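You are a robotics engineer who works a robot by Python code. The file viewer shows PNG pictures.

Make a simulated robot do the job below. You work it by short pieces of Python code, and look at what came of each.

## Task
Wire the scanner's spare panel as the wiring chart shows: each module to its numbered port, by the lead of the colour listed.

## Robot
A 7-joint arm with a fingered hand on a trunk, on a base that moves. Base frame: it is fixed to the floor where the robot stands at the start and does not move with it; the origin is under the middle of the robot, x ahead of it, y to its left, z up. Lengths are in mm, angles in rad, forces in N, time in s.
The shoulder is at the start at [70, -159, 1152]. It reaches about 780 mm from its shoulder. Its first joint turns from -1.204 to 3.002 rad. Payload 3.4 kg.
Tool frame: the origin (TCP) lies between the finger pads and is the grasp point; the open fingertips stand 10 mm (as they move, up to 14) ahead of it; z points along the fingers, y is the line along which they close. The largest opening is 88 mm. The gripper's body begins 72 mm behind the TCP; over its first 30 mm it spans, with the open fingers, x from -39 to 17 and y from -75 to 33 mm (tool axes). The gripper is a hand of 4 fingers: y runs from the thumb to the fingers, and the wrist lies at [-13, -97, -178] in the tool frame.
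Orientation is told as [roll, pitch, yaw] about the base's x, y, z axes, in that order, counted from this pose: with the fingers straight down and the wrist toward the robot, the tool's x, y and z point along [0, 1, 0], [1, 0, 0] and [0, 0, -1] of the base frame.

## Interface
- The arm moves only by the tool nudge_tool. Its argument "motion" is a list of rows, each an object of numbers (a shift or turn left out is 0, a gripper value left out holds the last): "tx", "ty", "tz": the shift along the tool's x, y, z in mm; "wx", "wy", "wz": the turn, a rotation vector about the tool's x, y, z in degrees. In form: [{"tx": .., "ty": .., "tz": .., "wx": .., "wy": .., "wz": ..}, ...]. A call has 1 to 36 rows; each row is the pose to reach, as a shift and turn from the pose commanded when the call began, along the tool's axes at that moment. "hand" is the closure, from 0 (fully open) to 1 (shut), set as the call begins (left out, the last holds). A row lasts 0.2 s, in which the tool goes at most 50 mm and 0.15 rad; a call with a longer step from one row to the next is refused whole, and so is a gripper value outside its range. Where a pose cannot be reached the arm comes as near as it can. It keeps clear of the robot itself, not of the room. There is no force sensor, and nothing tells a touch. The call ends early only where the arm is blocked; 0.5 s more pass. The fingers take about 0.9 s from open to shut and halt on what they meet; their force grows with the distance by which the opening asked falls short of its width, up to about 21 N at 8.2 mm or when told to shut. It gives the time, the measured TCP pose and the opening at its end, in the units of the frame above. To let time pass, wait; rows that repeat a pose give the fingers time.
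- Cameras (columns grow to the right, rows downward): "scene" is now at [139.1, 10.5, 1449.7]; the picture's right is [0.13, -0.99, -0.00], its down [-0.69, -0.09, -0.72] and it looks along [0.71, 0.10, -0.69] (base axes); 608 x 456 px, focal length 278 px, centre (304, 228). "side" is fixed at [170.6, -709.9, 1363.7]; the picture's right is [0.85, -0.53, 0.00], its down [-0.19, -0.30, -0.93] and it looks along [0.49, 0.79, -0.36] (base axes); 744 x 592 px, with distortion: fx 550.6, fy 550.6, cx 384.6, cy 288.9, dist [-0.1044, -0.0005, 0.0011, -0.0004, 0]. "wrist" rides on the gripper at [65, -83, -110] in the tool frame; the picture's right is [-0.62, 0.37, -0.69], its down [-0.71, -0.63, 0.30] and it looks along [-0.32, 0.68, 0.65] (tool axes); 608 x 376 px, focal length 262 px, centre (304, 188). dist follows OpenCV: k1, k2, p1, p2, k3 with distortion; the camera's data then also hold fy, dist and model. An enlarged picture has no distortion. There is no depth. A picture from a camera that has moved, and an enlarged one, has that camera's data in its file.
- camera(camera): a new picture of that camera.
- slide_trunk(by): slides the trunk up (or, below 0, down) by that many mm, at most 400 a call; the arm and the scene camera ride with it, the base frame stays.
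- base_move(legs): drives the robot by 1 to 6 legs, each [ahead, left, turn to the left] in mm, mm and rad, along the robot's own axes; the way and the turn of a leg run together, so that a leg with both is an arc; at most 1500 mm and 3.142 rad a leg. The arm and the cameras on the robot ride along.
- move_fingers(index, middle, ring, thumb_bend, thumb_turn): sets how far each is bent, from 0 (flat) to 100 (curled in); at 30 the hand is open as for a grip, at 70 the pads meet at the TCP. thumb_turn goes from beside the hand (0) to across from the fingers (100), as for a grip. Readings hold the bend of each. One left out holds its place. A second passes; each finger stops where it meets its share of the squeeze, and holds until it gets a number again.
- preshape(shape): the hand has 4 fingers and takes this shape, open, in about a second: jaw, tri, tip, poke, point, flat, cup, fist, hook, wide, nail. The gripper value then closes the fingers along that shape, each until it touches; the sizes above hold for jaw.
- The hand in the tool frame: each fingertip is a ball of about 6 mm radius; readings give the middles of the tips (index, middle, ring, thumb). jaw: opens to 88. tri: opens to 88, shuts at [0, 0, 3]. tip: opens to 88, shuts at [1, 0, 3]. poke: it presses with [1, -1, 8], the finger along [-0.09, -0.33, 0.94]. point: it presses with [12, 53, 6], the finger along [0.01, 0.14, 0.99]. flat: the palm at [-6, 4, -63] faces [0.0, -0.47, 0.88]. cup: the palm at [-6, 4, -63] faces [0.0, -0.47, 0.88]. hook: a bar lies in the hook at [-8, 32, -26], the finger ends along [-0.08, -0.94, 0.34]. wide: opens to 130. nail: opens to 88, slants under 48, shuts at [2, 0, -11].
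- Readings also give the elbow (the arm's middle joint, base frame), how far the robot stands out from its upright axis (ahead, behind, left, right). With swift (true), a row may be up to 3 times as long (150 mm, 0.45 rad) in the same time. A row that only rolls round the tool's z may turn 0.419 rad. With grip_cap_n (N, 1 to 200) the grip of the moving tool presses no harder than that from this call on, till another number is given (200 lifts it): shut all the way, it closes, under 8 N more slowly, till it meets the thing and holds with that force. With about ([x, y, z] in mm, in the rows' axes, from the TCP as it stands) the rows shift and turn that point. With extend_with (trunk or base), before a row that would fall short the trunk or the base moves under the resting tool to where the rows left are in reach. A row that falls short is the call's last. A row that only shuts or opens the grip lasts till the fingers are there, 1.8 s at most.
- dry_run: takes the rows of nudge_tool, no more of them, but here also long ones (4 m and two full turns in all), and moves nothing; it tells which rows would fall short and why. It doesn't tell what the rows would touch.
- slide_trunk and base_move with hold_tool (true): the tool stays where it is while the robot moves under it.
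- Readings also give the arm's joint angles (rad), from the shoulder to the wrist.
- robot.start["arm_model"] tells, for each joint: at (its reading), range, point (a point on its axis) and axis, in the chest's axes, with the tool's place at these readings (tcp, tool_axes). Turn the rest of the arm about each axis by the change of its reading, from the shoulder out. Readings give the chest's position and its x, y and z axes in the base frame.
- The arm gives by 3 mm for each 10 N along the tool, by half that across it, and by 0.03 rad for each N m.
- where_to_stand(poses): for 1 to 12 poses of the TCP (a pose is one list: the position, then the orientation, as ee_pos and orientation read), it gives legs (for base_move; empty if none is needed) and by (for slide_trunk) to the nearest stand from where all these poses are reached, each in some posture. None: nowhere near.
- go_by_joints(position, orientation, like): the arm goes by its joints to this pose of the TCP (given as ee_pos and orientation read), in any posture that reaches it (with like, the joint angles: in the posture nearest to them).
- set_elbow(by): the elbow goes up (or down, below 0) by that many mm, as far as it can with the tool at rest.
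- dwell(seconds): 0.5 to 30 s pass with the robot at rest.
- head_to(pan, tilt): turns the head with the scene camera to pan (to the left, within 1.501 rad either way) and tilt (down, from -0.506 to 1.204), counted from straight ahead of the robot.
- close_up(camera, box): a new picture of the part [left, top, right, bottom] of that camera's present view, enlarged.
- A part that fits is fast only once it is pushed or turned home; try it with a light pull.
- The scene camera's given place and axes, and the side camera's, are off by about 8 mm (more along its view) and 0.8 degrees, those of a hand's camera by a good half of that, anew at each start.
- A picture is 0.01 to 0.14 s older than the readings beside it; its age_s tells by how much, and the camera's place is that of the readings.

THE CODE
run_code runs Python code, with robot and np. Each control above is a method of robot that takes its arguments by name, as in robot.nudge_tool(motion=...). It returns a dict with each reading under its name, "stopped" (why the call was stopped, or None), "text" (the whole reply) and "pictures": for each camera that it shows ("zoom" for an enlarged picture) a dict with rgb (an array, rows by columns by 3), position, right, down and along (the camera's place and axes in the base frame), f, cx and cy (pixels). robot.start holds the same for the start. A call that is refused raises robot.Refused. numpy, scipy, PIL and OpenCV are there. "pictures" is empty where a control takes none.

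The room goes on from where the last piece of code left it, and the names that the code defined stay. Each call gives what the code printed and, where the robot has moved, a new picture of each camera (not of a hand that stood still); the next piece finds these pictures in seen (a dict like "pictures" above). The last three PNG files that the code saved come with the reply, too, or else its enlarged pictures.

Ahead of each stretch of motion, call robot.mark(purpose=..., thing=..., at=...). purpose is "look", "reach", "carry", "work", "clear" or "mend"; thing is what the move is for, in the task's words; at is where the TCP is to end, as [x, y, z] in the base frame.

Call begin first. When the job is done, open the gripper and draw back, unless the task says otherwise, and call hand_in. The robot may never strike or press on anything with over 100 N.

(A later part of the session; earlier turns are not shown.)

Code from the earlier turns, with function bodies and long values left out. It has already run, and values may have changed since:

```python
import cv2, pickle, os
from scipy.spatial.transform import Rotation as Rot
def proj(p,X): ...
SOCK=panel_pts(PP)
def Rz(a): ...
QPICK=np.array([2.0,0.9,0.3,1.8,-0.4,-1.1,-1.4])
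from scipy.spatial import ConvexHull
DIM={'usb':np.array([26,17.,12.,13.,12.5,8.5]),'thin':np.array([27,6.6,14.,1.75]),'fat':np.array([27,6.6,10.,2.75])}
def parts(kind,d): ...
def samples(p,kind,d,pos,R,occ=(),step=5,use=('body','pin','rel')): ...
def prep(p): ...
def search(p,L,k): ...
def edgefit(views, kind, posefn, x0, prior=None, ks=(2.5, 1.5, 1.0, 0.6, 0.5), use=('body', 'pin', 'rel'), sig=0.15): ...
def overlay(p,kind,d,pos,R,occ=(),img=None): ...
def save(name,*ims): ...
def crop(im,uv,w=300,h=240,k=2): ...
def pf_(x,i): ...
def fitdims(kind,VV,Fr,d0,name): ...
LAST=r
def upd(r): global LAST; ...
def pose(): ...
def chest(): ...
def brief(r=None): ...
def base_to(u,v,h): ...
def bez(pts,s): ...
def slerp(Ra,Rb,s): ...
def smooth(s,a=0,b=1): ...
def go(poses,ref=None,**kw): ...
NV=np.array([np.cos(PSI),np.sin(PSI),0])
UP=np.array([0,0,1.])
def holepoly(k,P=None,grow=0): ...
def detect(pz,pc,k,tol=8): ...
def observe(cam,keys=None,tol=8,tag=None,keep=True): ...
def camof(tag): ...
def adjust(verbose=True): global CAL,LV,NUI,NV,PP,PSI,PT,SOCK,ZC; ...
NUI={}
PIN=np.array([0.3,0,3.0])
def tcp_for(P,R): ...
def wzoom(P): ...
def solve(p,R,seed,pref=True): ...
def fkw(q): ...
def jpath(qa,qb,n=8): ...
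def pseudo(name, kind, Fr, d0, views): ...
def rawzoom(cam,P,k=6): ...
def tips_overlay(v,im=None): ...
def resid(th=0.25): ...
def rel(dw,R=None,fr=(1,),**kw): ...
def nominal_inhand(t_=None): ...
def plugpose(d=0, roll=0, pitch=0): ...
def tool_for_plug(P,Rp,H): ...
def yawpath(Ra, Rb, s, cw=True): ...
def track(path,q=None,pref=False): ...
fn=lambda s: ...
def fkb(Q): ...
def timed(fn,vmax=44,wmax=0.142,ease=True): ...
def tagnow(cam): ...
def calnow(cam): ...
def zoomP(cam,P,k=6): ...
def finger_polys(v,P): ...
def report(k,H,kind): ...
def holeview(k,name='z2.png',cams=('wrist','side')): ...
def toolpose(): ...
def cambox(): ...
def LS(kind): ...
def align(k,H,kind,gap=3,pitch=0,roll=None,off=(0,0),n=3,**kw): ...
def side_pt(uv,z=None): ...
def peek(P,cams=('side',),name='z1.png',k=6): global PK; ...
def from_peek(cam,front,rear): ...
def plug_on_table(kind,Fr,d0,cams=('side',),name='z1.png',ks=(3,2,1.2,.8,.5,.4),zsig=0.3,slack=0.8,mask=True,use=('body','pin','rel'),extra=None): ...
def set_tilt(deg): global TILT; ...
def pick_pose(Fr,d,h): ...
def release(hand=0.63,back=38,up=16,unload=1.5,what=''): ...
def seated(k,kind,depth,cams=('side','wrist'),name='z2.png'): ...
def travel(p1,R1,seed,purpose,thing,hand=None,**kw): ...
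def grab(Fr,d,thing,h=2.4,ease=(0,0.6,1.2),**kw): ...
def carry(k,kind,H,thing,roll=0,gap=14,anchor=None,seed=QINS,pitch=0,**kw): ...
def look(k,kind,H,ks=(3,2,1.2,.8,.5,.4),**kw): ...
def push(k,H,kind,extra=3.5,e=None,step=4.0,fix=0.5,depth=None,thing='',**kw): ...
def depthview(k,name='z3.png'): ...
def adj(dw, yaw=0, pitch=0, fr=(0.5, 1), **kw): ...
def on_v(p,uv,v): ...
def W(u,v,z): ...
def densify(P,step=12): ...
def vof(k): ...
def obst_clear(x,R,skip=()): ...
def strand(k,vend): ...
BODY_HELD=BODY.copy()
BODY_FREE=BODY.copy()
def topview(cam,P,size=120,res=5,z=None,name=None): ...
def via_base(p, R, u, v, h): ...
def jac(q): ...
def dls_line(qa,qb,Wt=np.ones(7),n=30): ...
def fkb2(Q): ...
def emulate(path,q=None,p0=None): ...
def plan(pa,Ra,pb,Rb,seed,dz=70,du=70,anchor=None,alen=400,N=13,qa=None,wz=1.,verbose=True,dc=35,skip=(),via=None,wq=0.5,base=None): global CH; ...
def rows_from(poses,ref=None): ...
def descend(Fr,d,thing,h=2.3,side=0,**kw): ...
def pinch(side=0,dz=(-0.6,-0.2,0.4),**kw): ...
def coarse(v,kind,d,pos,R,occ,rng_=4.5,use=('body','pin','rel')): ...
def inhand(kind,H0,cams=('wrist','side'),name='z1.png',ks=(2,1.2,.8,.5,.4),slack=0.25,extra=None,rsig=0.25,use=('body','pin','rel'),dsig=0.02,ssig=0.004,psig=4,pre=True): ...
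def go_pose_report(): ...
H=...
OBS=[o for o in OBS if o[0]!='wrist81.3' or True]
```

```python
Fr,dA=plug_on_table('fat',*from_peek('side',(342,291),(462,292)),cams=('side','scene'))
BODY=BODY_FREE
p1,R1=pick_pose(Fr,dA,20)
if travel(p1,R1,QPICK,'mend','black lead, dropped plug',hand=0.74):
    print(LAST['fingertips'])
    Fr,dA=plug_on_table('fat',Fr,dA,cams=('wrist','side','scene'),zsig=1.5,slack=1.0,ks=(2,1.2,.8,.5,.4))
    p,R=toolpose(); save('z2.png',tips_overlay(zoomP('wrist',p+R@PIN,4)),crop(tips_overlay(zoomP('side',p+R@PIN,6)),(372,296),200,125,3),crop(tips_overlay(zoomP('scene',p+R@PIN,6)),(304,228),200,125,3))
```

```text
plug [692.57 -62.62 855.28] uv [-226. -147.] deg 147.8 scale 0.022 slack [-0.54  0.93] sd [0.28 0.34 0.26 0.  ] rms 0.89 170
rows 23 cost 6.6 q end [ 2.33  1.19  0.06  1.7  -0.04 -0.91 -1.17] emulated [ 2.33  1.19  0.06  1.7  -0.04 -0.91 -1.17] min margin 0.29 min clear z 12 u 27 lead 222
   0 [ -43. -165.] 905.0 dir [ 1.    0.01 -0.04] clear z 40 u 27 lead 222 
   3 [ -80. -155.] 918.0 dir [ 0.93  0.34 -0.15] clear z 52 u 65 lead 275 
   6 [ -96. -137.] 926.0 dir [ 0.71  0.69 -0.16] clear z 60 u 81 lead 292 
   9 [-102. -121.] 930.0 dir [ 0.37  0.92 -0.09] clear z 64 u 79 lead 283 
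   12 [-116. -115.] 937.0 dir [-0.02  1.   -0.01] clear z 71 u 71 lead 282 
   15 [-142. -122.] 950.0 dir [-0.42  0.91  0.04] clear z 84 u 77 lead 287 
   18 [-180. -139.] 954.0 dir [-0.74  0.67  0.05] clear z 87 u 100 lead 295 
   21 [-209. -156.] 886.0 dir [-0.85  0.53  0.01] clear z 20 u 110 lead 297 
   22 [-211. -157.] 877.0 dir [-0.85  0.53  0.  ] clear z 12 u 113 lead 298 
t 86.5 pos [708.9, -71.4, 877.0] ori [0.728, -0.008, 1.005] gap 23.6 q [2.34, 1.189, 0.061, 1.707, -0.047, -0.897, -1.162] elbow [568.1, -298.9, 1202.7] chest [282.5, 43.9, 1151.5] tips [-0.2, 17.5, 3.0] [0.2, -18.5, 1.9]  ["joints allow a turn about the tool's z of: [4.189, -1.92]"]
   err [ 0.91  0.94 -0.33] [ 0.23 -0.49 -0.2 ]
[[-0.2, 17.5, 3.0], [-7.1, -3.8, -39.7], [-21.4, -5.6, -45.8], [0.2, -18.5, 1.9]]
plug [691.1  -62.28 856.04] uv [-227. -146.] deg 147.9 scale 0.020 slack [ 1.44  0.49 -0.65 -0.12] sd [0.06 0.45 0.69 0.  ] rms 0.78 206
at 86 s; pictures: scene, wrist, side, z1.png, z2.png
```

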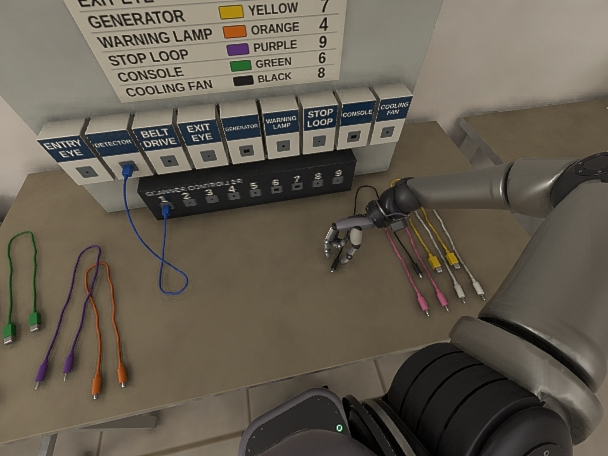

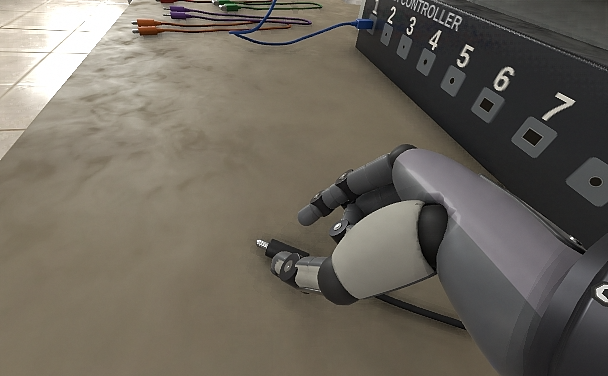

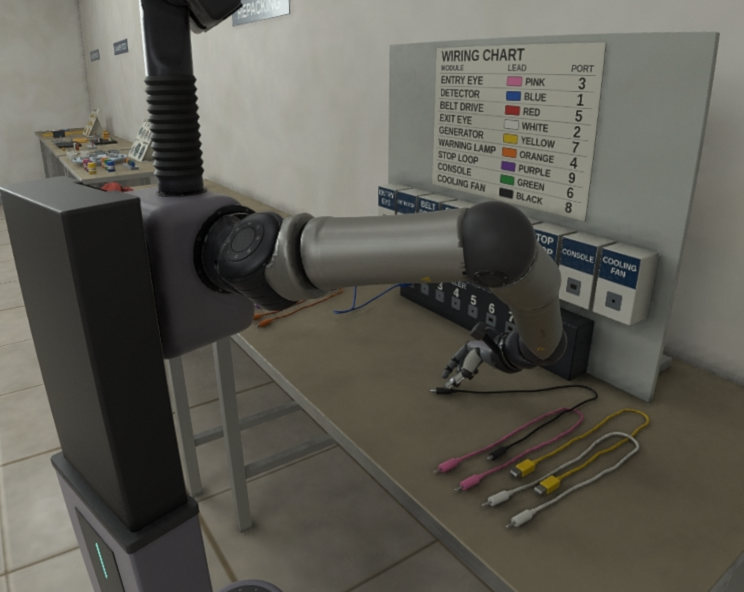

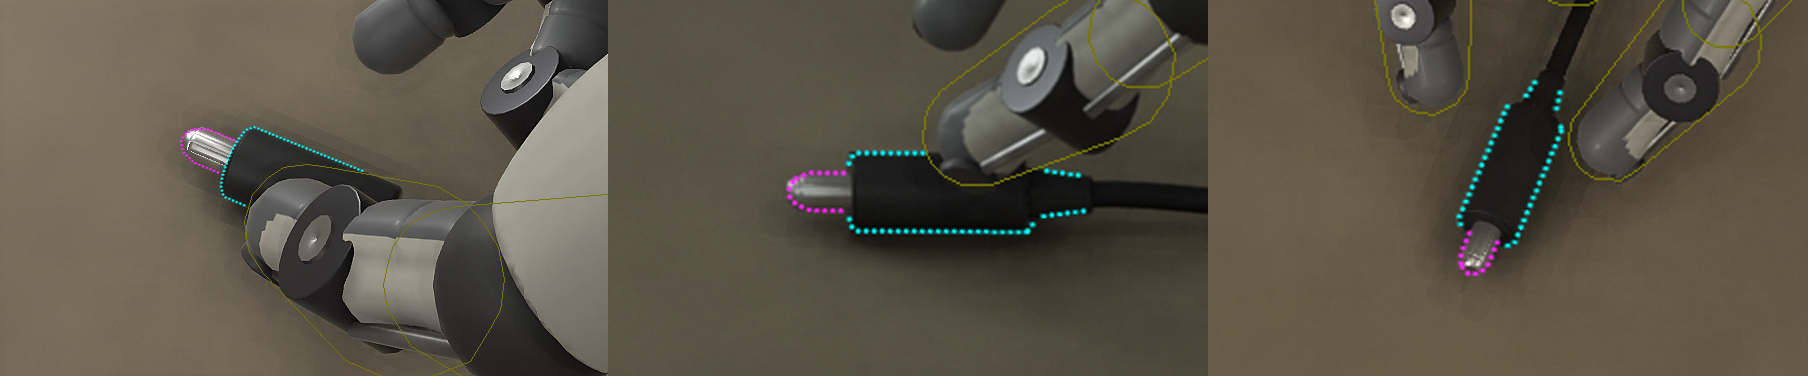

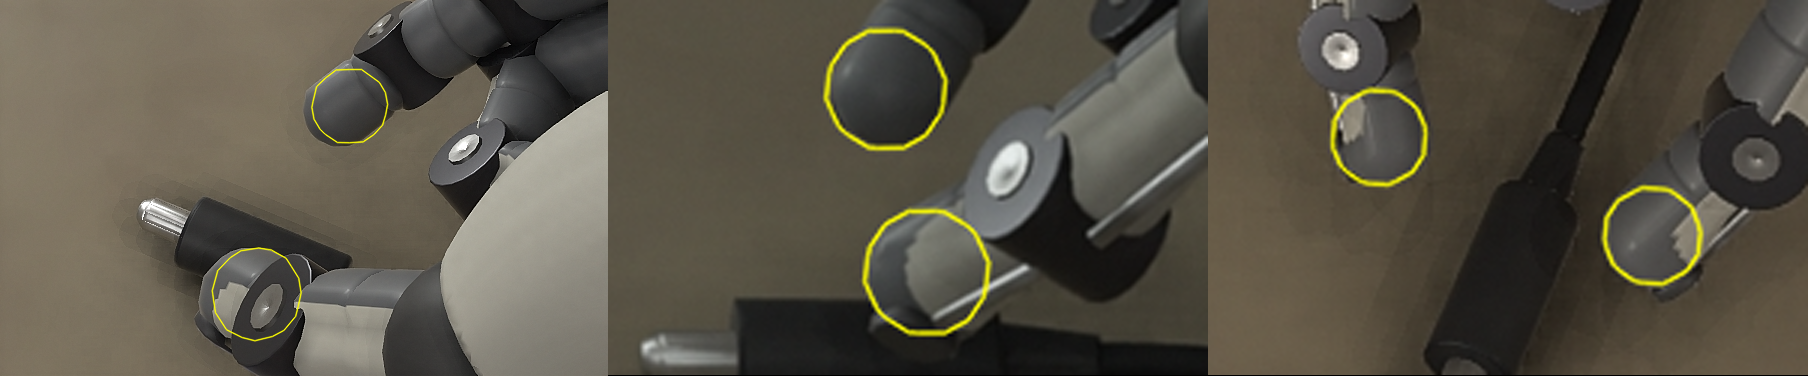

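```python
DIM['fat']=np.array([26.7,5.66,9.2,2.72])
g=observe('wrist',tol=5); adjust(False); print(NUI[tagnow('wrist')])
Fr,dA=plug_on_table('fat',Fr,dA,cams=('wrist','side','scene'),zsig=0.5,slack=0.6,ks=(1.5,1,.6,.4))
descend(Fr,dA,'black lead, first plug',h=0.6)
g=observe('wrist',tol=5); adjust(False); p,R=toolpose(); print('pinch height above the plug axis',(p+R@PIN)[2]-ZC,[(p+R@np.array(LAST['fingertips'][i]))[2]-ZC for i in (0,3)])
save('z2.png',tips_overlay(zoomP('wrist',p+R@PIN,4)),crop(tips_overlay(zoomP('side',p+R@PIN,6)),(372,296),200,125,3),crop(tips_overlay(zoomP('scene',p+R@PIN,6)),(304,228),200,125,3))
```

```text
wrist86.5 saw ['P2', 'P3', 'P4', 'P5', 'P6', 'P7', 'P8']
[ 0.497  0.056 -0.694 -0.001  0.002 -0.   ]
plug [691.97 -62.43 855.14] uv [-226. -147.] deg 148.0 scale 0.011 slack [ 0.61 -0.08 -0.65  0.49] sd [0.05 0.24 0.36 0.  ] rms 0.72 209
t 87.5 pos [708.0, -72.3, 859.6] ori [0.734, 0.007, 1.015] gap 23.8 q [2.218, 1.176, 0.131, 1.669, -0.023, -0.899, -1.206] elbow [575.5, -297.6, 1195.5] chest [282.4, 44.0, 1151.6] tips [-0.2, 17.5, 3.0] [0.2, -18.5, 1.9]  ["joints allow a turn about the tool's z of: [4.014, -1.92]"]
   err [ 0.58 -0.19  1.83] [-0.31  0.26  0.2 ]
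   cam err [-1.38 -0.83  0.63]
wrist87.5 saw ['P2', 'P3', 'P4', 'P5', 'P6', 'P7']
pinch height above the plug axis 1.5870271389743493 [np.float64(1.2061210807544285), np.float64(2.3856796666649416)]
at 88 s; pictures: scene, wrist, side, z1.png, z2.png
```

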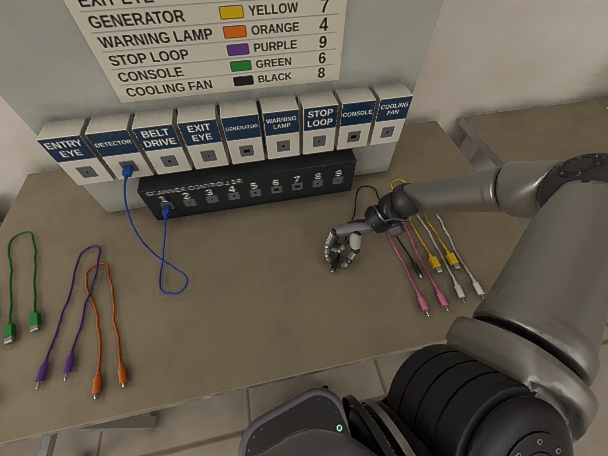

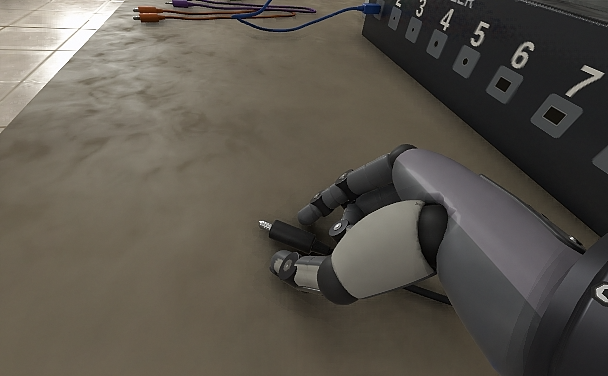

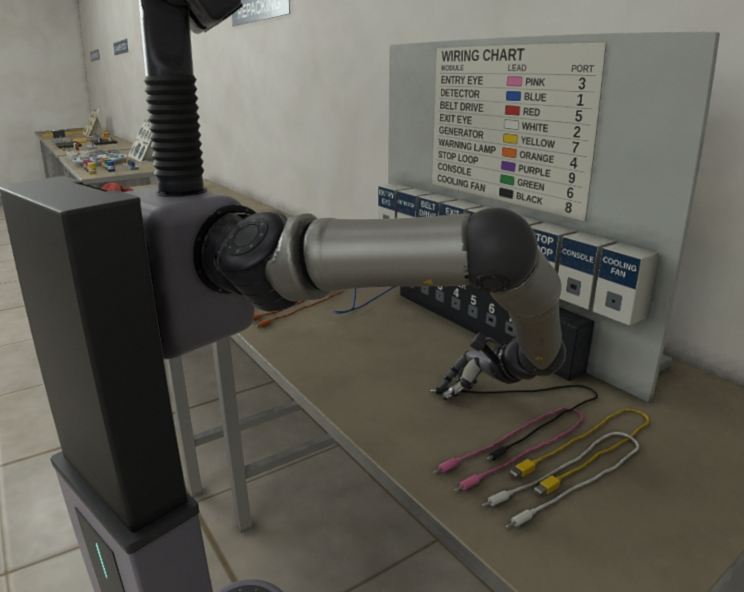

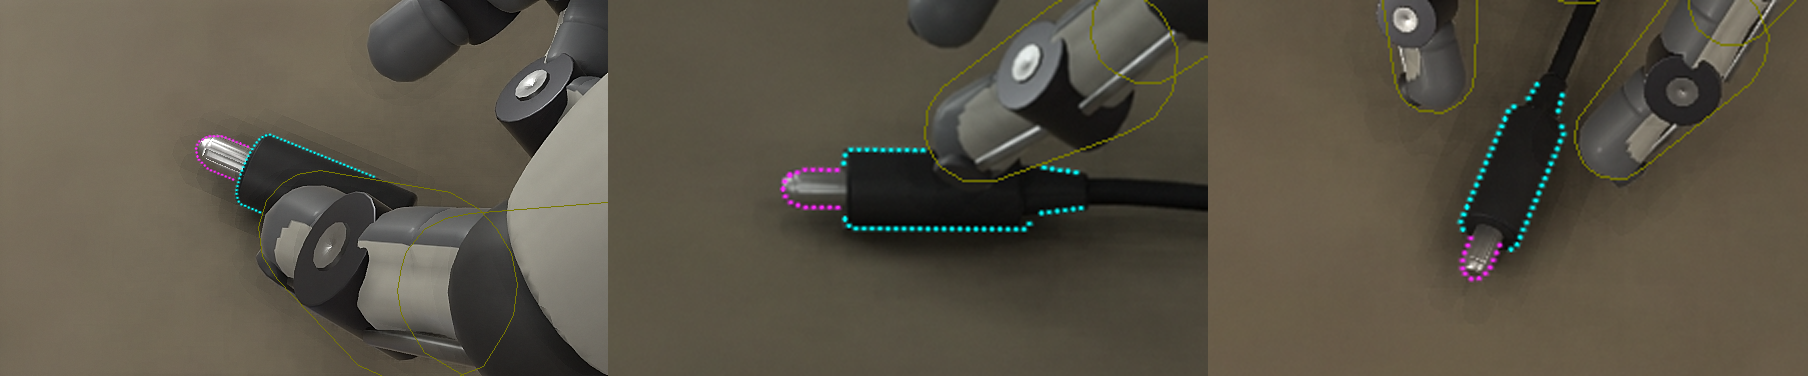

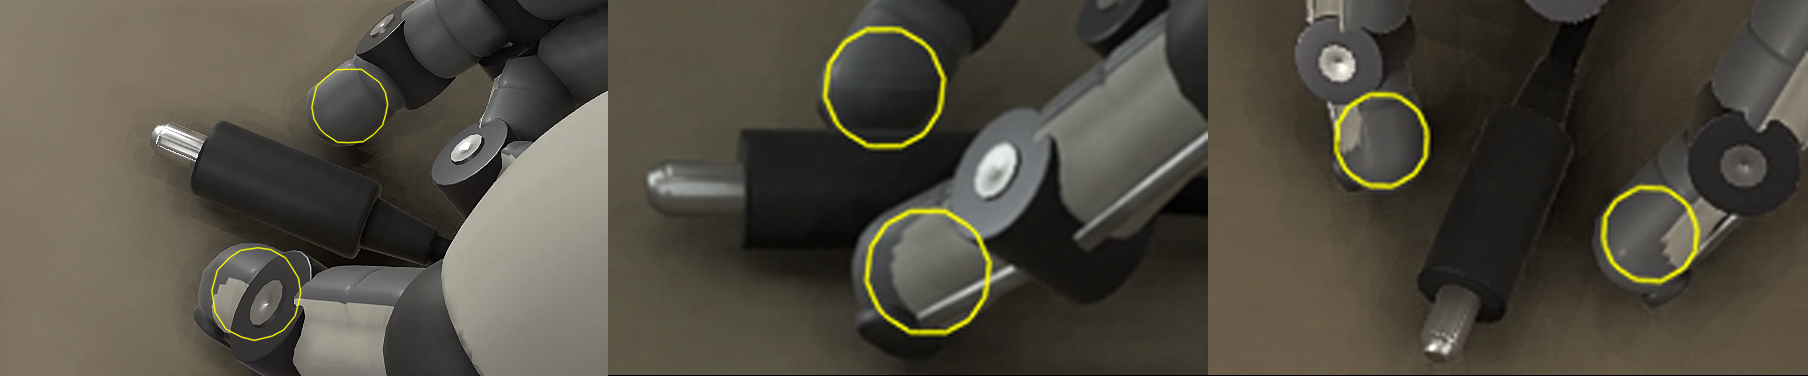

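```python
pinch(dz=(0,0.3,0.6,0.9),grip_cap_n=8)
H=inhand('fat',nominal_inhand(),cams=('wrist','side','scene'),slack=0.8)
```

```text
t 89.0 pos [707.8, -72.6, 859.2] ori [0.734, 0.007, 1.015] gap 8.9 q [2.218, 1.176, 0.131, 1.667, -0.023, -0.899, -1.206] elbow [575.5, -297.6, 1195.5] chest [282.3, 44.0, 1151.5] tips [0.8, 9.9, 3.1] [1.2, -10.8, 1.6]  ["joints allow a turn about the tool's z of: [4.014, -1.92]"]
   err [ 0.79 -0.44 -0.68] [-0.21  0.14  0.07]
inhand [10.83 -1.86 14.41] roll,pitch,yaw [-0.   0.7  0.4] index,thumb in plug [-15.1 -11.7   1.5] [-15.7   9.    2.9] slack [ 0.67 -1.22 -1.69 -0.44] sd [0.25 0.39 0.57] [0.6 0.4 0.3] rms 0.79 177 dims [26.77  5.71  9.22  2.71]
at 89 s; pictures: scene, wrist, side, z1.png
```

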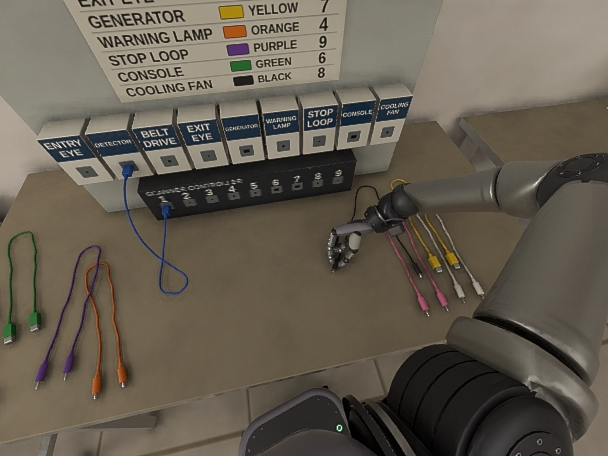

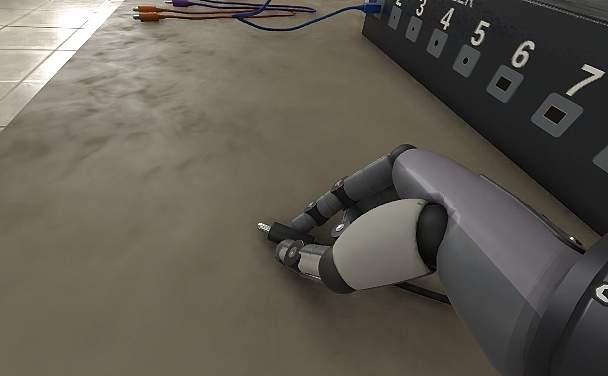

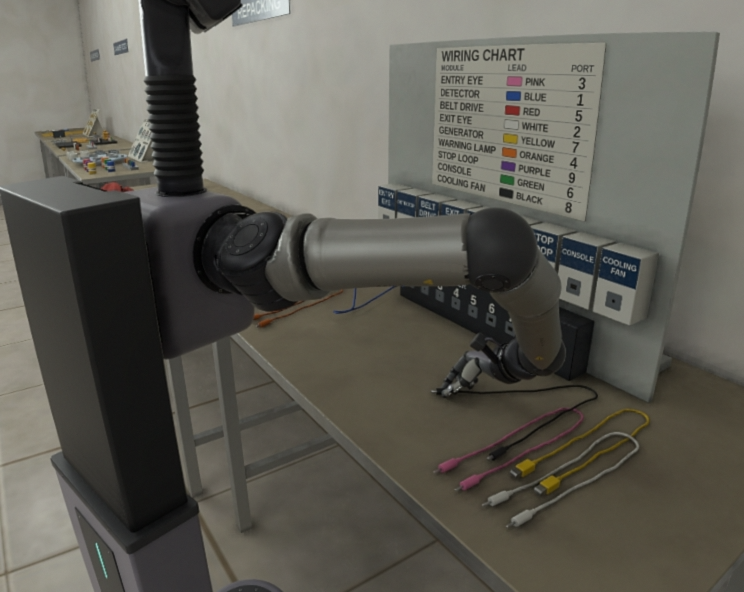

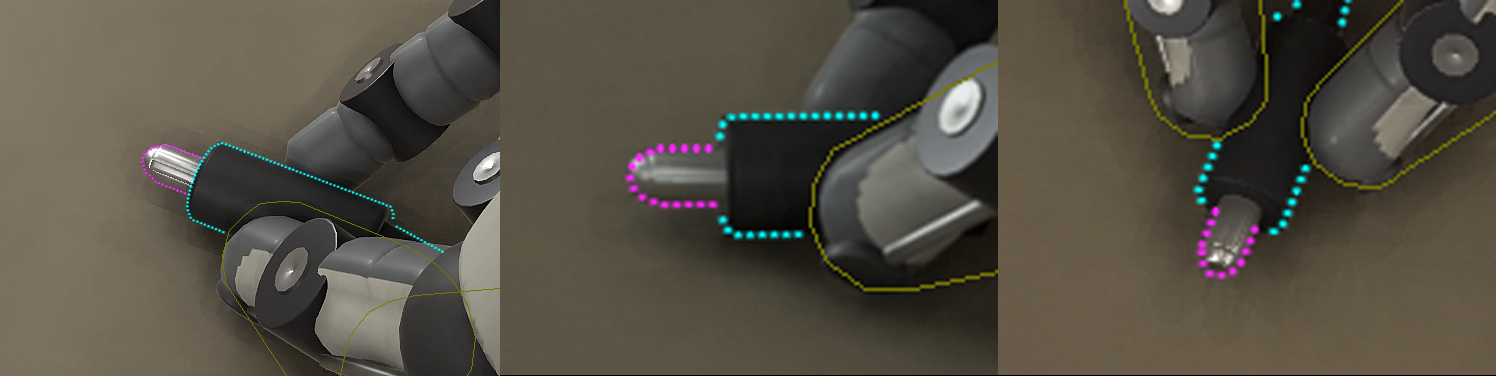

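```python
robot.mark(purpose='carry',thing='black lead to port 8',at=(toolpose()[0]+UP*30).tolist())
rel([0,0,30],fr=(0.12,0.38,0.7,1))
H=inhand('fat',H,cams=('wrist','side','scene'),slack=0.8)
```

```text
t 90.4 pos [707.0, -73.1, 889.0] ori [0.734, 0.006, 1.014] gap 7.4 q [2.416, 1.182, 0.01, 1.724, -0.065, -0.918, -1.127] elbow [563.1, -301.2, 1208.7] chest [282.5, 44.0, 1151.5] tips [1.2, 10.3, 2.3] [0.4, -10.8, 2.9]  ["joints allow a turn about the tool's z of: [4.014, -1.745]"]
inhand [10.76 -2.18 14.07] roll,pitch,yaw [-0.2 -1.7  2.2] index,thumb in plug [-15.4 -11.9   2.8] [-14.8   9.2   1.8] slack [ 0.66  0.13 -1.78 -0.09] sd [0.24 0.35 0.53] [0.6 0.4 0.2] rms 0.70 177 dims [26.85  5.74  9.24  2.72]
at 90 s; pictures: scene, wrist, side, z1.png
```

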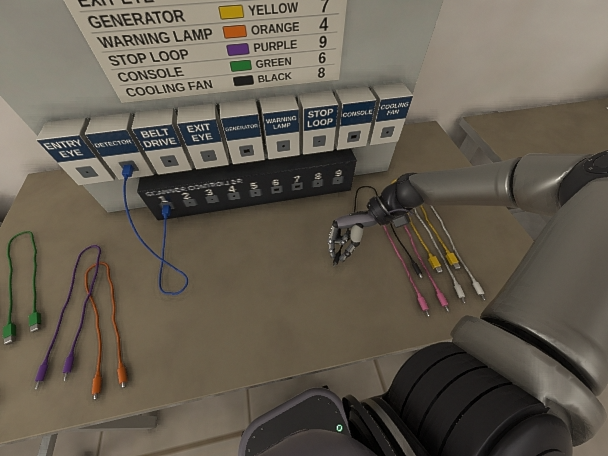

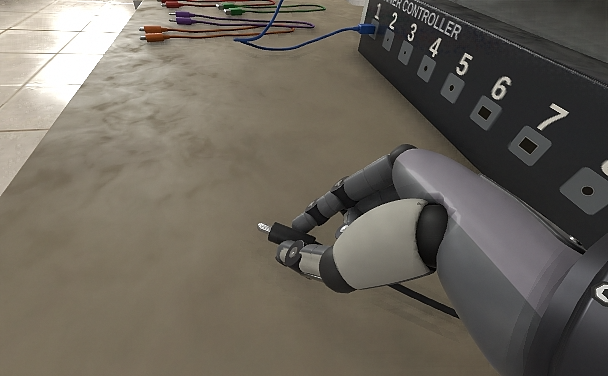

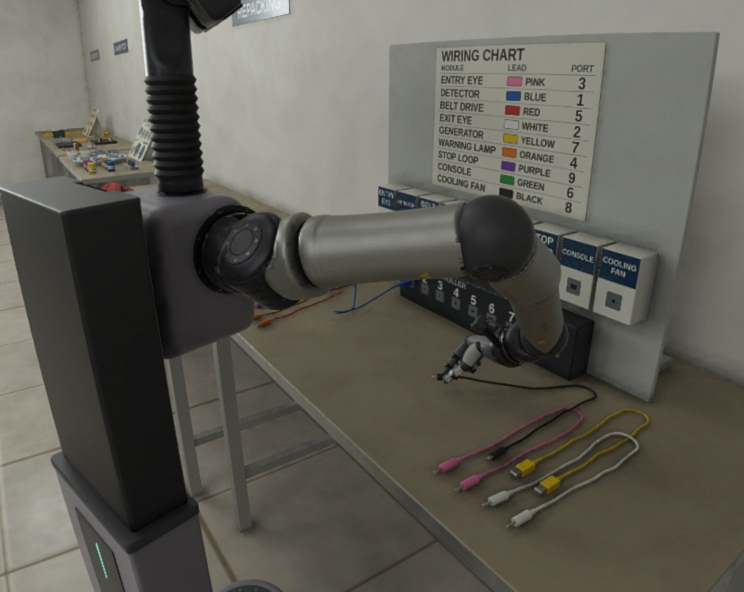

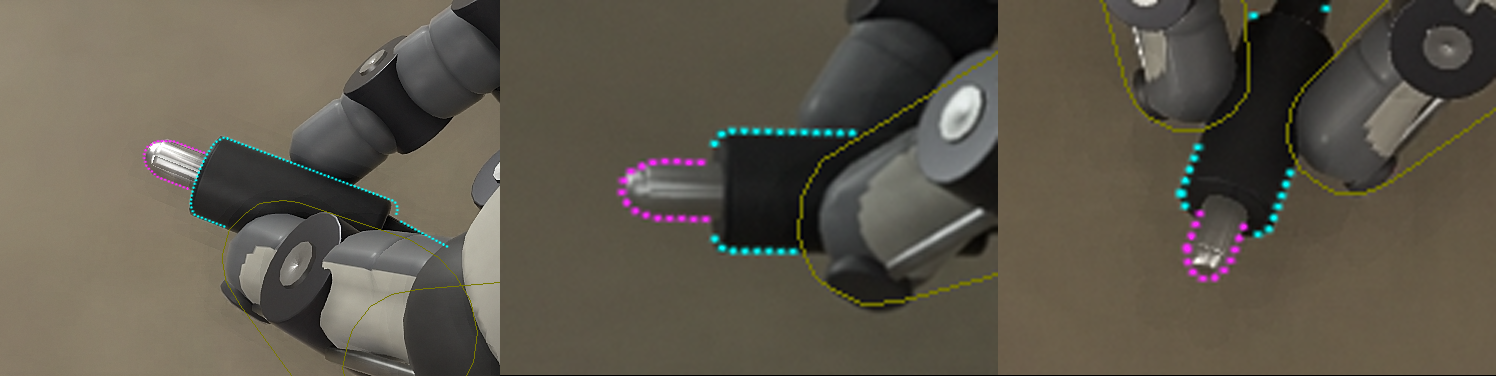

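```python
DIM['fat']=np.array([26.1,5.7,9.5,2.72]); BODY=BODY_HELD
def held():
    tp=np.array(LAST['fingertips']); return tp[0][1]-tp[3][1]>14
if carry('P8','fat',H,'black lead to port 8',gap=13,verbose=0.1):
    if held(): H=look('P8','fat',H,dsig=0.2,ssig=0.004)
```

```text
rows 22 cost 5.8 q end [2.19 0.22 0.15 1.85 1.3  1.02 0.45] emulated [2.19 0.22 0.15 1.85 1.3  1.01 0.45] min margin 0.28 min clear z 33 u -1 lead 221
t 95.3 pos [880.5, -66.1, 903.3] ori [0.704, 0.009, -1.539] gap 8.4 q [2.201, 0.194, 0.129, 1.848, 1.316, 0.981, 0.452] elbow [637.3, -59.0, 1292.5] chest [283.5, 45.2, 1151.0] tips [1.2, 10.3, 2.3] [1.7, -9.7, 1.5]  ["joints allow a turn about the tool's z of: [4.887, -4.189]"]
   err [1.83 1.91 0.73] [ 0.37 -0.02  0.51]
wrist95.3 saw ['P7', 'P8', 'P9']
nuisance [-0.22  0.21  0.53] [ 0.1 -0.5 -0.6]
inhand [12.71 -2.59 12.47] roll,pitch,yaw [-0.  -9.   2.6] index,thumb in plug [-15.8 -12.2   2.3] [-14.9   7.8   3.2] slack [-0.03 -0.06] sd [0.32 0.38 0.51] [0.6 1.2 0.8] rms 0.43 80 dims [25.85  5.78  9.32  2.63]
tip from socket (in,left,up) [-11.75   0.45   4.06] face [-21.17   0.32   2.85] yaw left 0.8 pitch up 7.3 roll 0.3
at 95 s; pictures: scene, wrist, side, z1.png, z2.png
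```

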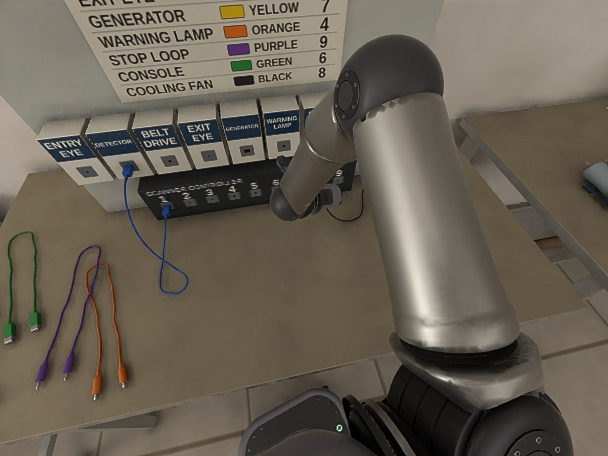

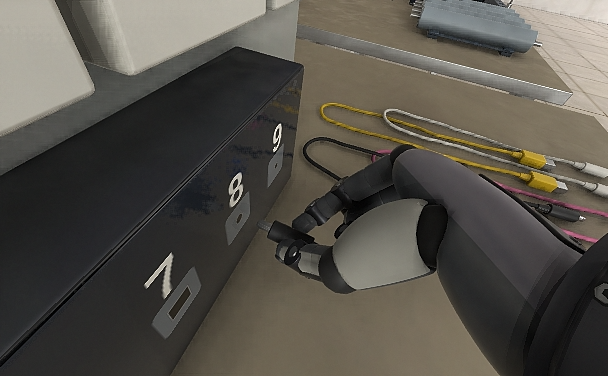

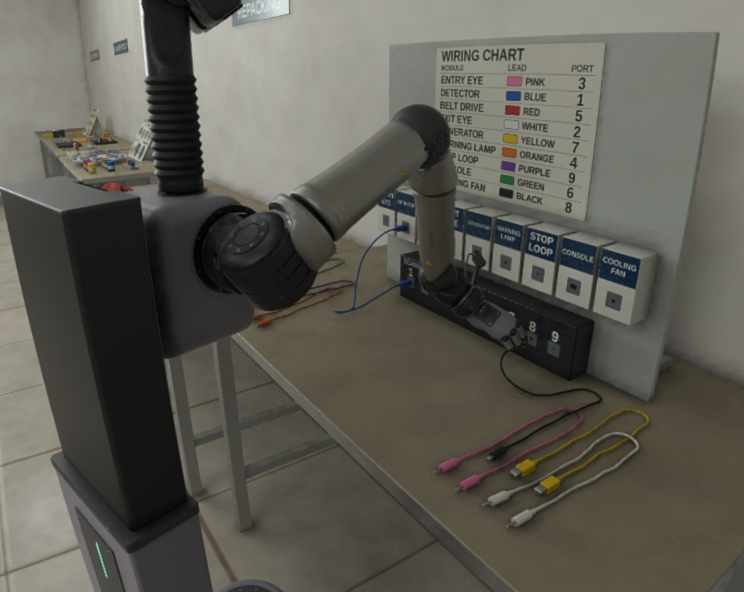

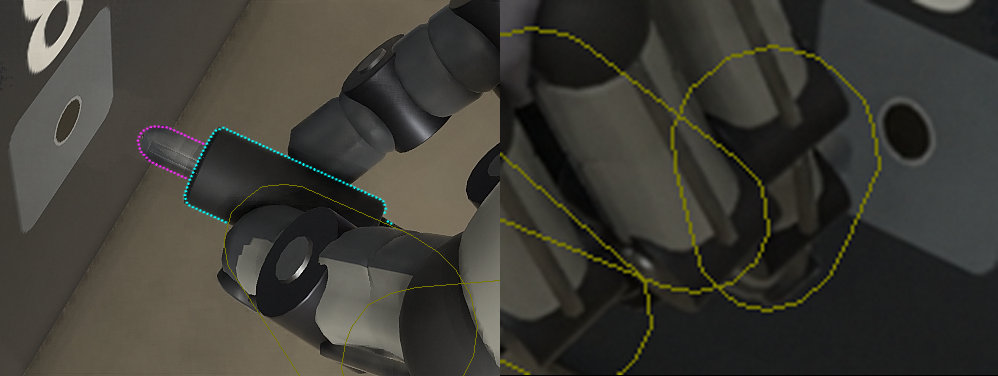

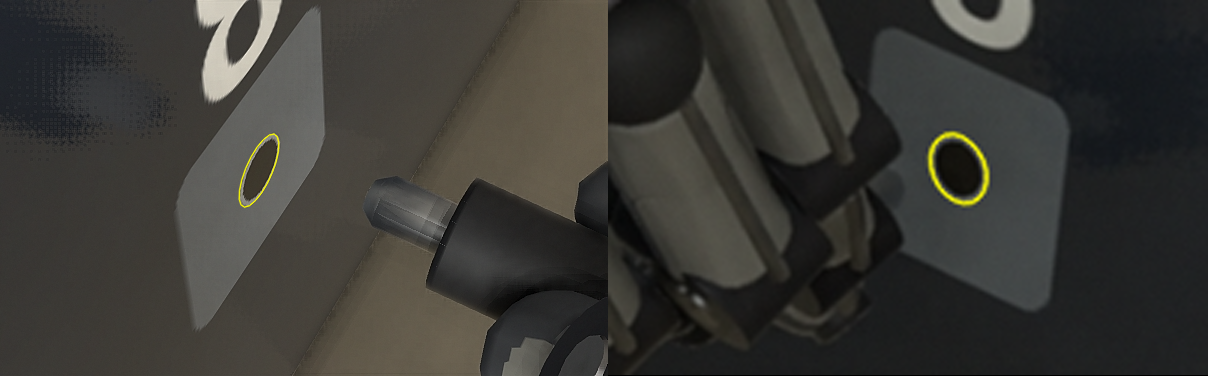

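```python
def tipview(H,kind,cam='side',name='z3.png',w=70,k=8,gain=1.6):
    p,R=toolpose(); pos=p+R@H[0]; Rp=R@H[1]; tip=pos+Rp[:,0]*LS(kind); v=zoomP(cam,tip,6); uv=proj(v,tip)
    l,t_=int(uv[0]-w*.6),int(uv[1]-w*.35); sub=v['rgb'][t_:t_+int(w*.7),l:l+w].astype(np.float32)
    lo,hi=np.percentile(sub,[1,99.5]); im=cv2.resize(np.clip((sub-lo)/(hi-lo)*255,0,255).astype(np.uint8),None,fx=k,fy=k,interpolation=cv2.INTER_CUBIC); im2=im.copy()
    for part in ('pin','body'):
        q=proj(v,pos+parts(kind,DIM[kind])[part]@Rp.T); q=q[ConvexHull(q).vertices]; cv2.polylines(im2,[((q-[l,t_])*k).astype(np.int32)],True,(255,60,255) if part=='pin' else (0,255,255),1,cv2.LINE_AA)
    save(name,im,im2); ppm=v['f']/((tip-v['position'])@v['along'])*k; print('px per mm',ppm.round(1)); tipview.last=(v,ppm)
DIM['fat']=np.array([25.9,5.72,9.4,2.68])
tipview(H,'fat')
```

```text
px per mm 24.5
at 95 s; pictures: z3.png
```

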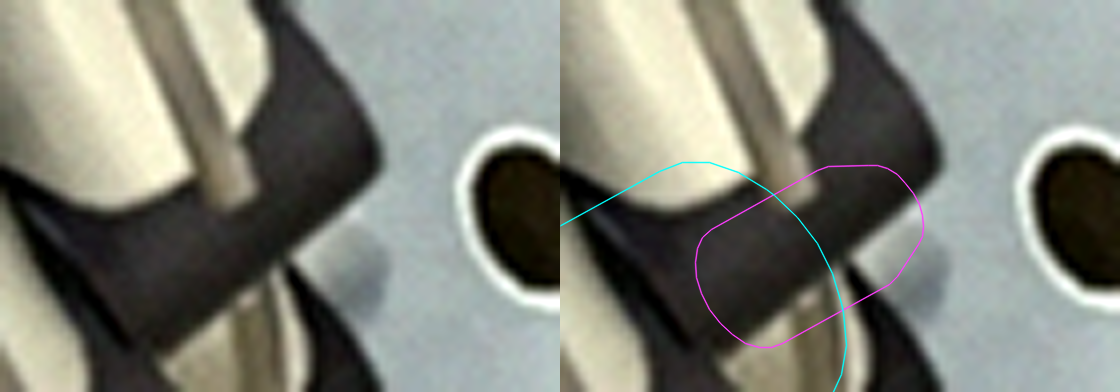

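```python
def inhand(kind,H0,cams=('wrist','side'),name='z1.png',ks=(2,1.2,.8,.5,.4),slack=0.25,extra=None,rsig=0.25,use=('body','pin','rel'),dsig=0.02,ssig=0.004,psig=4,pre=True,tipobs=None,sym=0.7):
    p,R=toolpose(); P=p+R@H0[0]; D=R@H0[1][:,0]; nd=len(DIM[kind]); tips=np.array(LAST['fingertips']); mid=(tips[0]+tips[3])/2
    V=[zoomP(c_,P-6*D,k=6 if c_!='wrist' else 4.2) for c_ in cams]
    V=[(v,list(finger_polys(v,P-10*D))+(extra(v) if extra else [])) for v in V]; n=len(V); o=7+nd
    def hp(x): return H0[0]+x[:3],H0[1]@Rot.from_rotvec(x[3:6]).as_matrix()
    def pf_(x,i):
        a_,b_=hp(x); return p+R@a_+([0,0,0] if i==0 else (x[o+2*(i-1)]*V[i][0]['right']+x[o+1+2*(i-1)]*V[i][0]['down'])),R@b_,DIM[kind]*(1+x[6])+x[7:o]
    def pri(x):
        a_,b_=hp(x); off=(mid-a_)-((mid-a_)@b_[:,0])*b_[:,0]
        r=np.r_[x[:3]/psig,x[3]/(rsig if kind=='usb' else .01),x[4:6]/rsig,x[6]/ssig,x[7:o]/dsig,x[o:]/slack,(off[1]-0.55)/sym]
        for v,uv,sg in (tipobs or []):
            pos,Rr,dd=pf_(x,0); tp=pos+Rr[:,0]*dd[3 if kind=='usb' else 2]; r=np.r_[r,(proj(v,tp)-uv)*((tp-v['position'])@v['along'])/v['f']/sg]
        return r
    x=np.zeros(o+2*(n-1))
    if pre:
        s=coarse(V[0][0],kind,DIM[kind],P,R@H0[1],V[0][1],3.5,use); x[:3]=R.T@(s[0]*V[0][0]['right']+s[1]*V[0][0]['down'])
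        x1,_,_,_=edgefit(V[:1],kind,pf_,x[:o],prior=lambda y:np.r_[pri(y),y[7:o]/.02,y[4:6]/.15],ks=(2.5,1.5,.8),use=use); x[:o]=x1
        for i in range(1,n):
            pos,Rr,dd=pf_(x,i)
            try: x[o+2*(i-1):o+2*i]=coarse(V[i][0],kind,dd,pos,Rr,V[i][1],3.0,use)
            except ValueError: pass
        ks=[k_ for k_ in ks if k_<=1.3]
    x,sd,rms,m=edgefit(V,kind,pf_,x,prior=pri,ks=ks,use=use)
    H=hp(x); Rn=nominal_inhand()[1]; ang=np.degrees(Rot.from_matrix(Rn.T@H[1]).as_rotvec()); inhand.dims=pf_(x,0)[2]
    print('inhand',H[0].round(2),'roll,pitch,yaw',ang.round(1),'index,thumb in plug',(H[1].T@(tips[0]-H[0])).round(1),(H[1].T@(tips[3]-H[0])).round(1),'slack',x[o:].round(2),'sd',sd[:3].round(2),np.degrees(sd[3:6]).round(1),'rms %.2f'%rms,m,'dims',inhand.dims.round(2))
    ims=[]
    for i,(v,oc) in enumerate(V):
        pos,Rr,dd=pf_(x,i); im=overlay(v,kind,dd,pos,Rr,occ=oc)
        ims.append(im[:,60:560] if cams[i]=='wrist' else crop(im,proj(v,P-4*D),166,125,3))
    save(name,*ims); inhand.last=(V,x,pf_); return H
def tipobs(H,kind,dpx,sg=0.2):
    v,ppm=tipview.last; p,R=toolpose(); return [(v,proj(v,p+R@(H[0]+H[1][:,0]*LS(kind)))+np.array(dpx)/8,sg)]
H=inhand('fat',H,cams=('wrist',),tipobs=tipobs(H,'fat',(24,43)),dsig=0.15,ssig=0.01,pre=False,ks=(1,.6,.4,.4)); e=report('P8',H,'fat')
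DIM['fat']=inhand.dims.copy(); tipview(H,'fat')
```

```text
inhand [11.99 -1.48 14.11] roll,pitch,yaw [ 0.  -9.5  2.9] index,thumb in plug [-16.  -11.    4.2] [-15.    9.    5.1] slack [] sd [0.08 0.14 0.23] [0.6 1.  0.7] rms 0.36 81 dims [26.04  5.85  9.41  2.68]
tip from socket (in,left,up) [-11.38  -0.62   2.39] face [-20.69  -0.79   1.12] yaw left 1.1 pitch up 7.7 roll 0.3
px per mm 24.5
at 95 s; pictures: z1.png, z3.png
```

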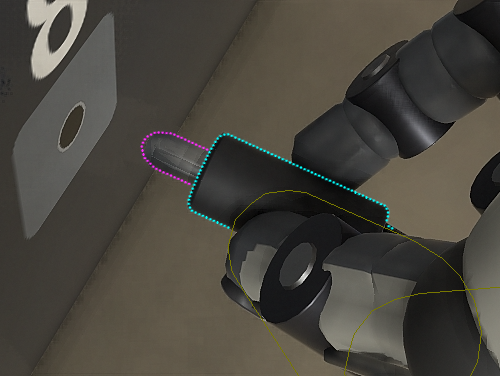

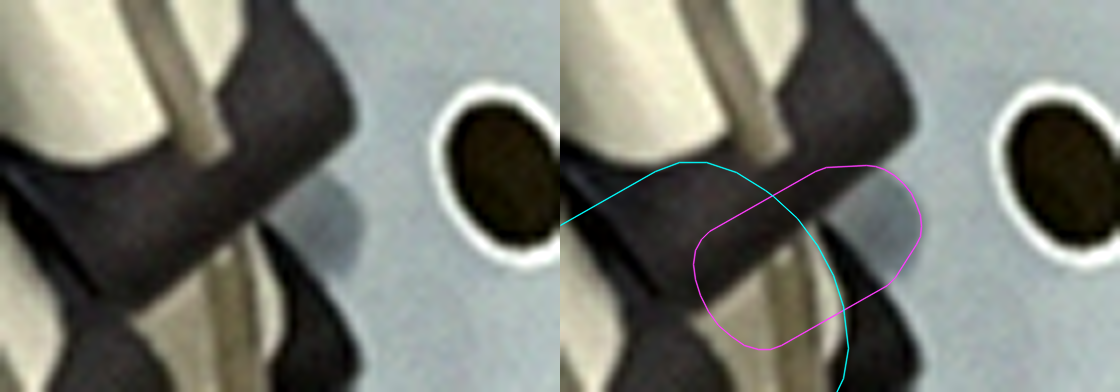

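```python
robot.mark(purpose='carry',thing='black lead to port 8',at=(SOCK['P8']-NV*30+[0,0,6]).tolist())
align('P8',H,'fat',gap=2.5,pitch=1,n=3,grip_cap_n=5,hand=1.0)
if held():
    H=look('P8','fat',H,cams=('wrist',),ssig=0.003); tipview(H,'fat')
```

```text
t 96.3 pos [888.9, -64.4, 904.6] ori [0.59, 0.0, -1.565] gap 8.2 q [2.19, 0.223, 0.164, 1.74, 1.489, 0.988, 0.201] elbow [642.3, -65.3, 1286.9] chest [283.6, 45.2, 1151.0] tips [1.0, 9.6, 4.3] [1.7, -9.7, 1.5]  ["joints allow a turn about the tool's z of: [4.363, -4.712]"]
   err [0.2  2.03 0.78] [-0.07 -0.28 -0.34]
wrist96.3 saw ['P7', 'P8']
nuisance [ 0.2  -0.29  0.38] [ 0.5  0.1 -0.2]
inhand [12.08 -1.96 14.09] roll,pitch,yaw [ -0.2 -10.5   5.4] index,thumb in plug [-15.6 -10.1   2.6] [-14.6   9.2   5.3] slack [] sd [0.25 0.34 0.5 ] [0.6 0.8 0.5] rms 0.45 87 dims [26.03  5.85  9.4   2.68]
tip from socket (in,left,up) [-2.69  0.54 -0.46] face [-12.09   0.19  -0.82] yaw left 2.1 pitch up 2.2 roll 0.1
px per mm 24.3
at 96 s; pictures: scene, wrist, side, z1.png, z2.png, z3.png
```

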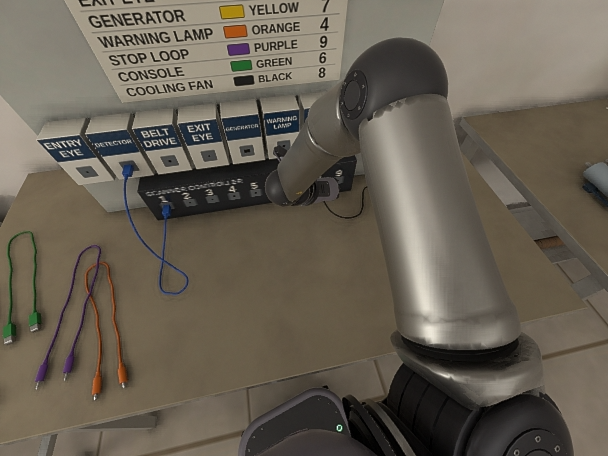

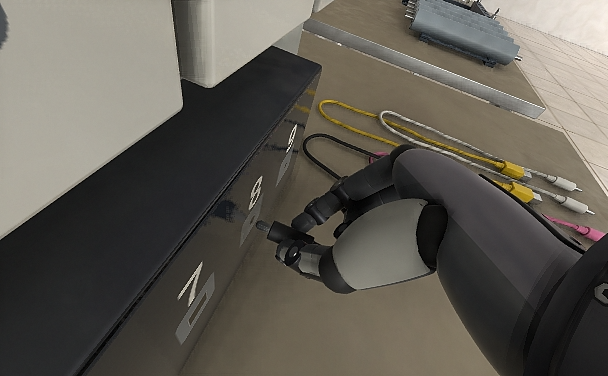

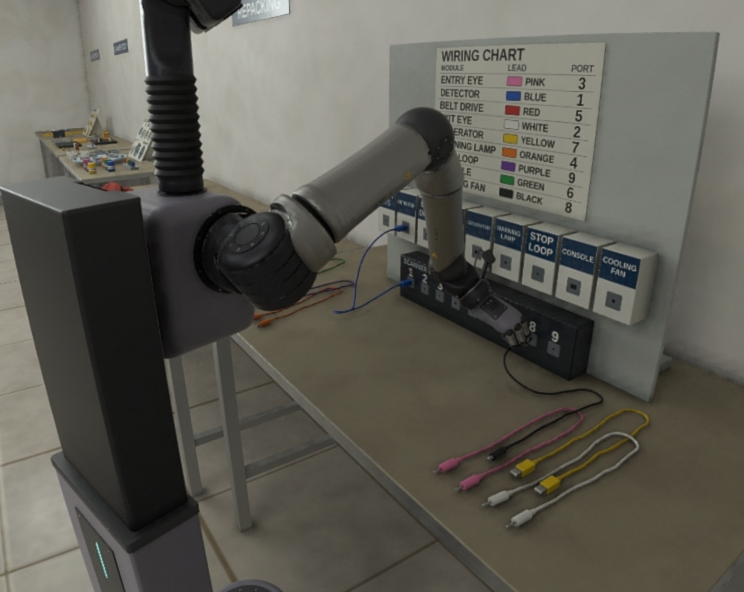

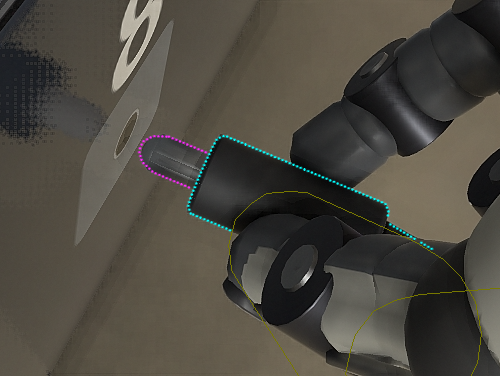

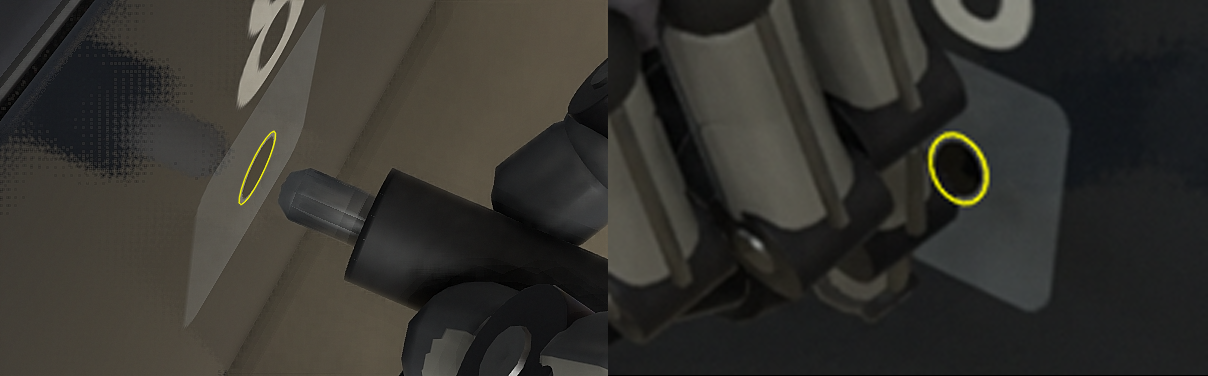

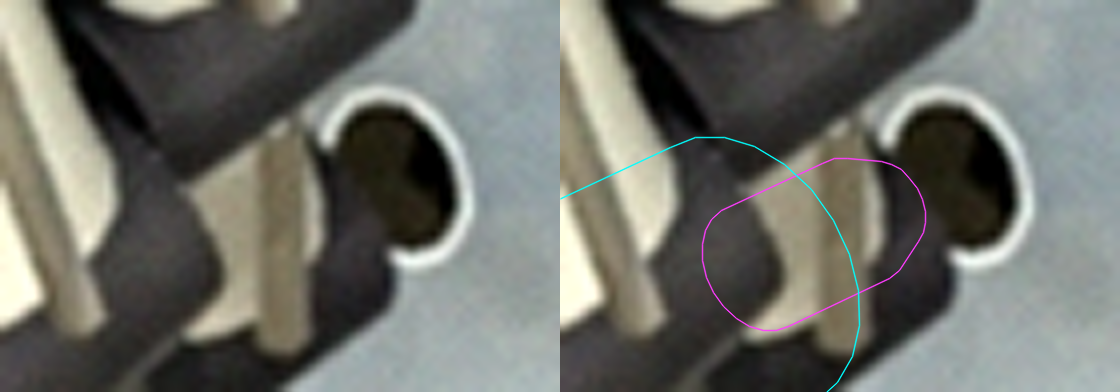

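```python
push('P8',H,'fat',depth=6,extra=0.5,step=3.5,thing='black lead into port 8')
H2=inhand('fat',H,cams=('wrist',),use=('body','rel'),pre=False,ks=(2,1.2,.7,.4)); e=report('P8',H2,'fat'); depthview('P8')
```

```text
t 98.1 pos [899.7, -63.8, 905.1] ori [0.588, 0.002, -1.584] gap 3.6 q [2.169, 0.225, 0.176, 1.681, 1.525, 1.002, 0.155] elbow [644.6, -65.7, 1282.8] chest [283.5, 45.2, 1151.0] tips [1.3, 5.2, 3.1] [1.1, -6.4, 1.0]  ["joints allow a turn about the tool's z of: [4.363, -4.887]"]
   lag (in,left,up) [-2.52  0.71 -2.08]
inhand [10.62  1.89 14.4 ] roll,pitch,yaw [  0.8   2.  -11.7] index,thumb in plug [-13.6  -6.2   1.7] [-17.5   4.9   2.9] slack [] sd [0.84 0.87 1.29] [0.6 4.3 2.5] rms 0.56 58 dims [26.04  5.85  9.4   2.68]
tip from socket (in,left,up) [ 7.18 -6.73 -0.04] face [-1.71 -4.15  1.62] yaw left -16.1 pitch up -10.2 roll -1.1
at 98 s; pictures: scene, wrist, side, z1.png, z3.png
```

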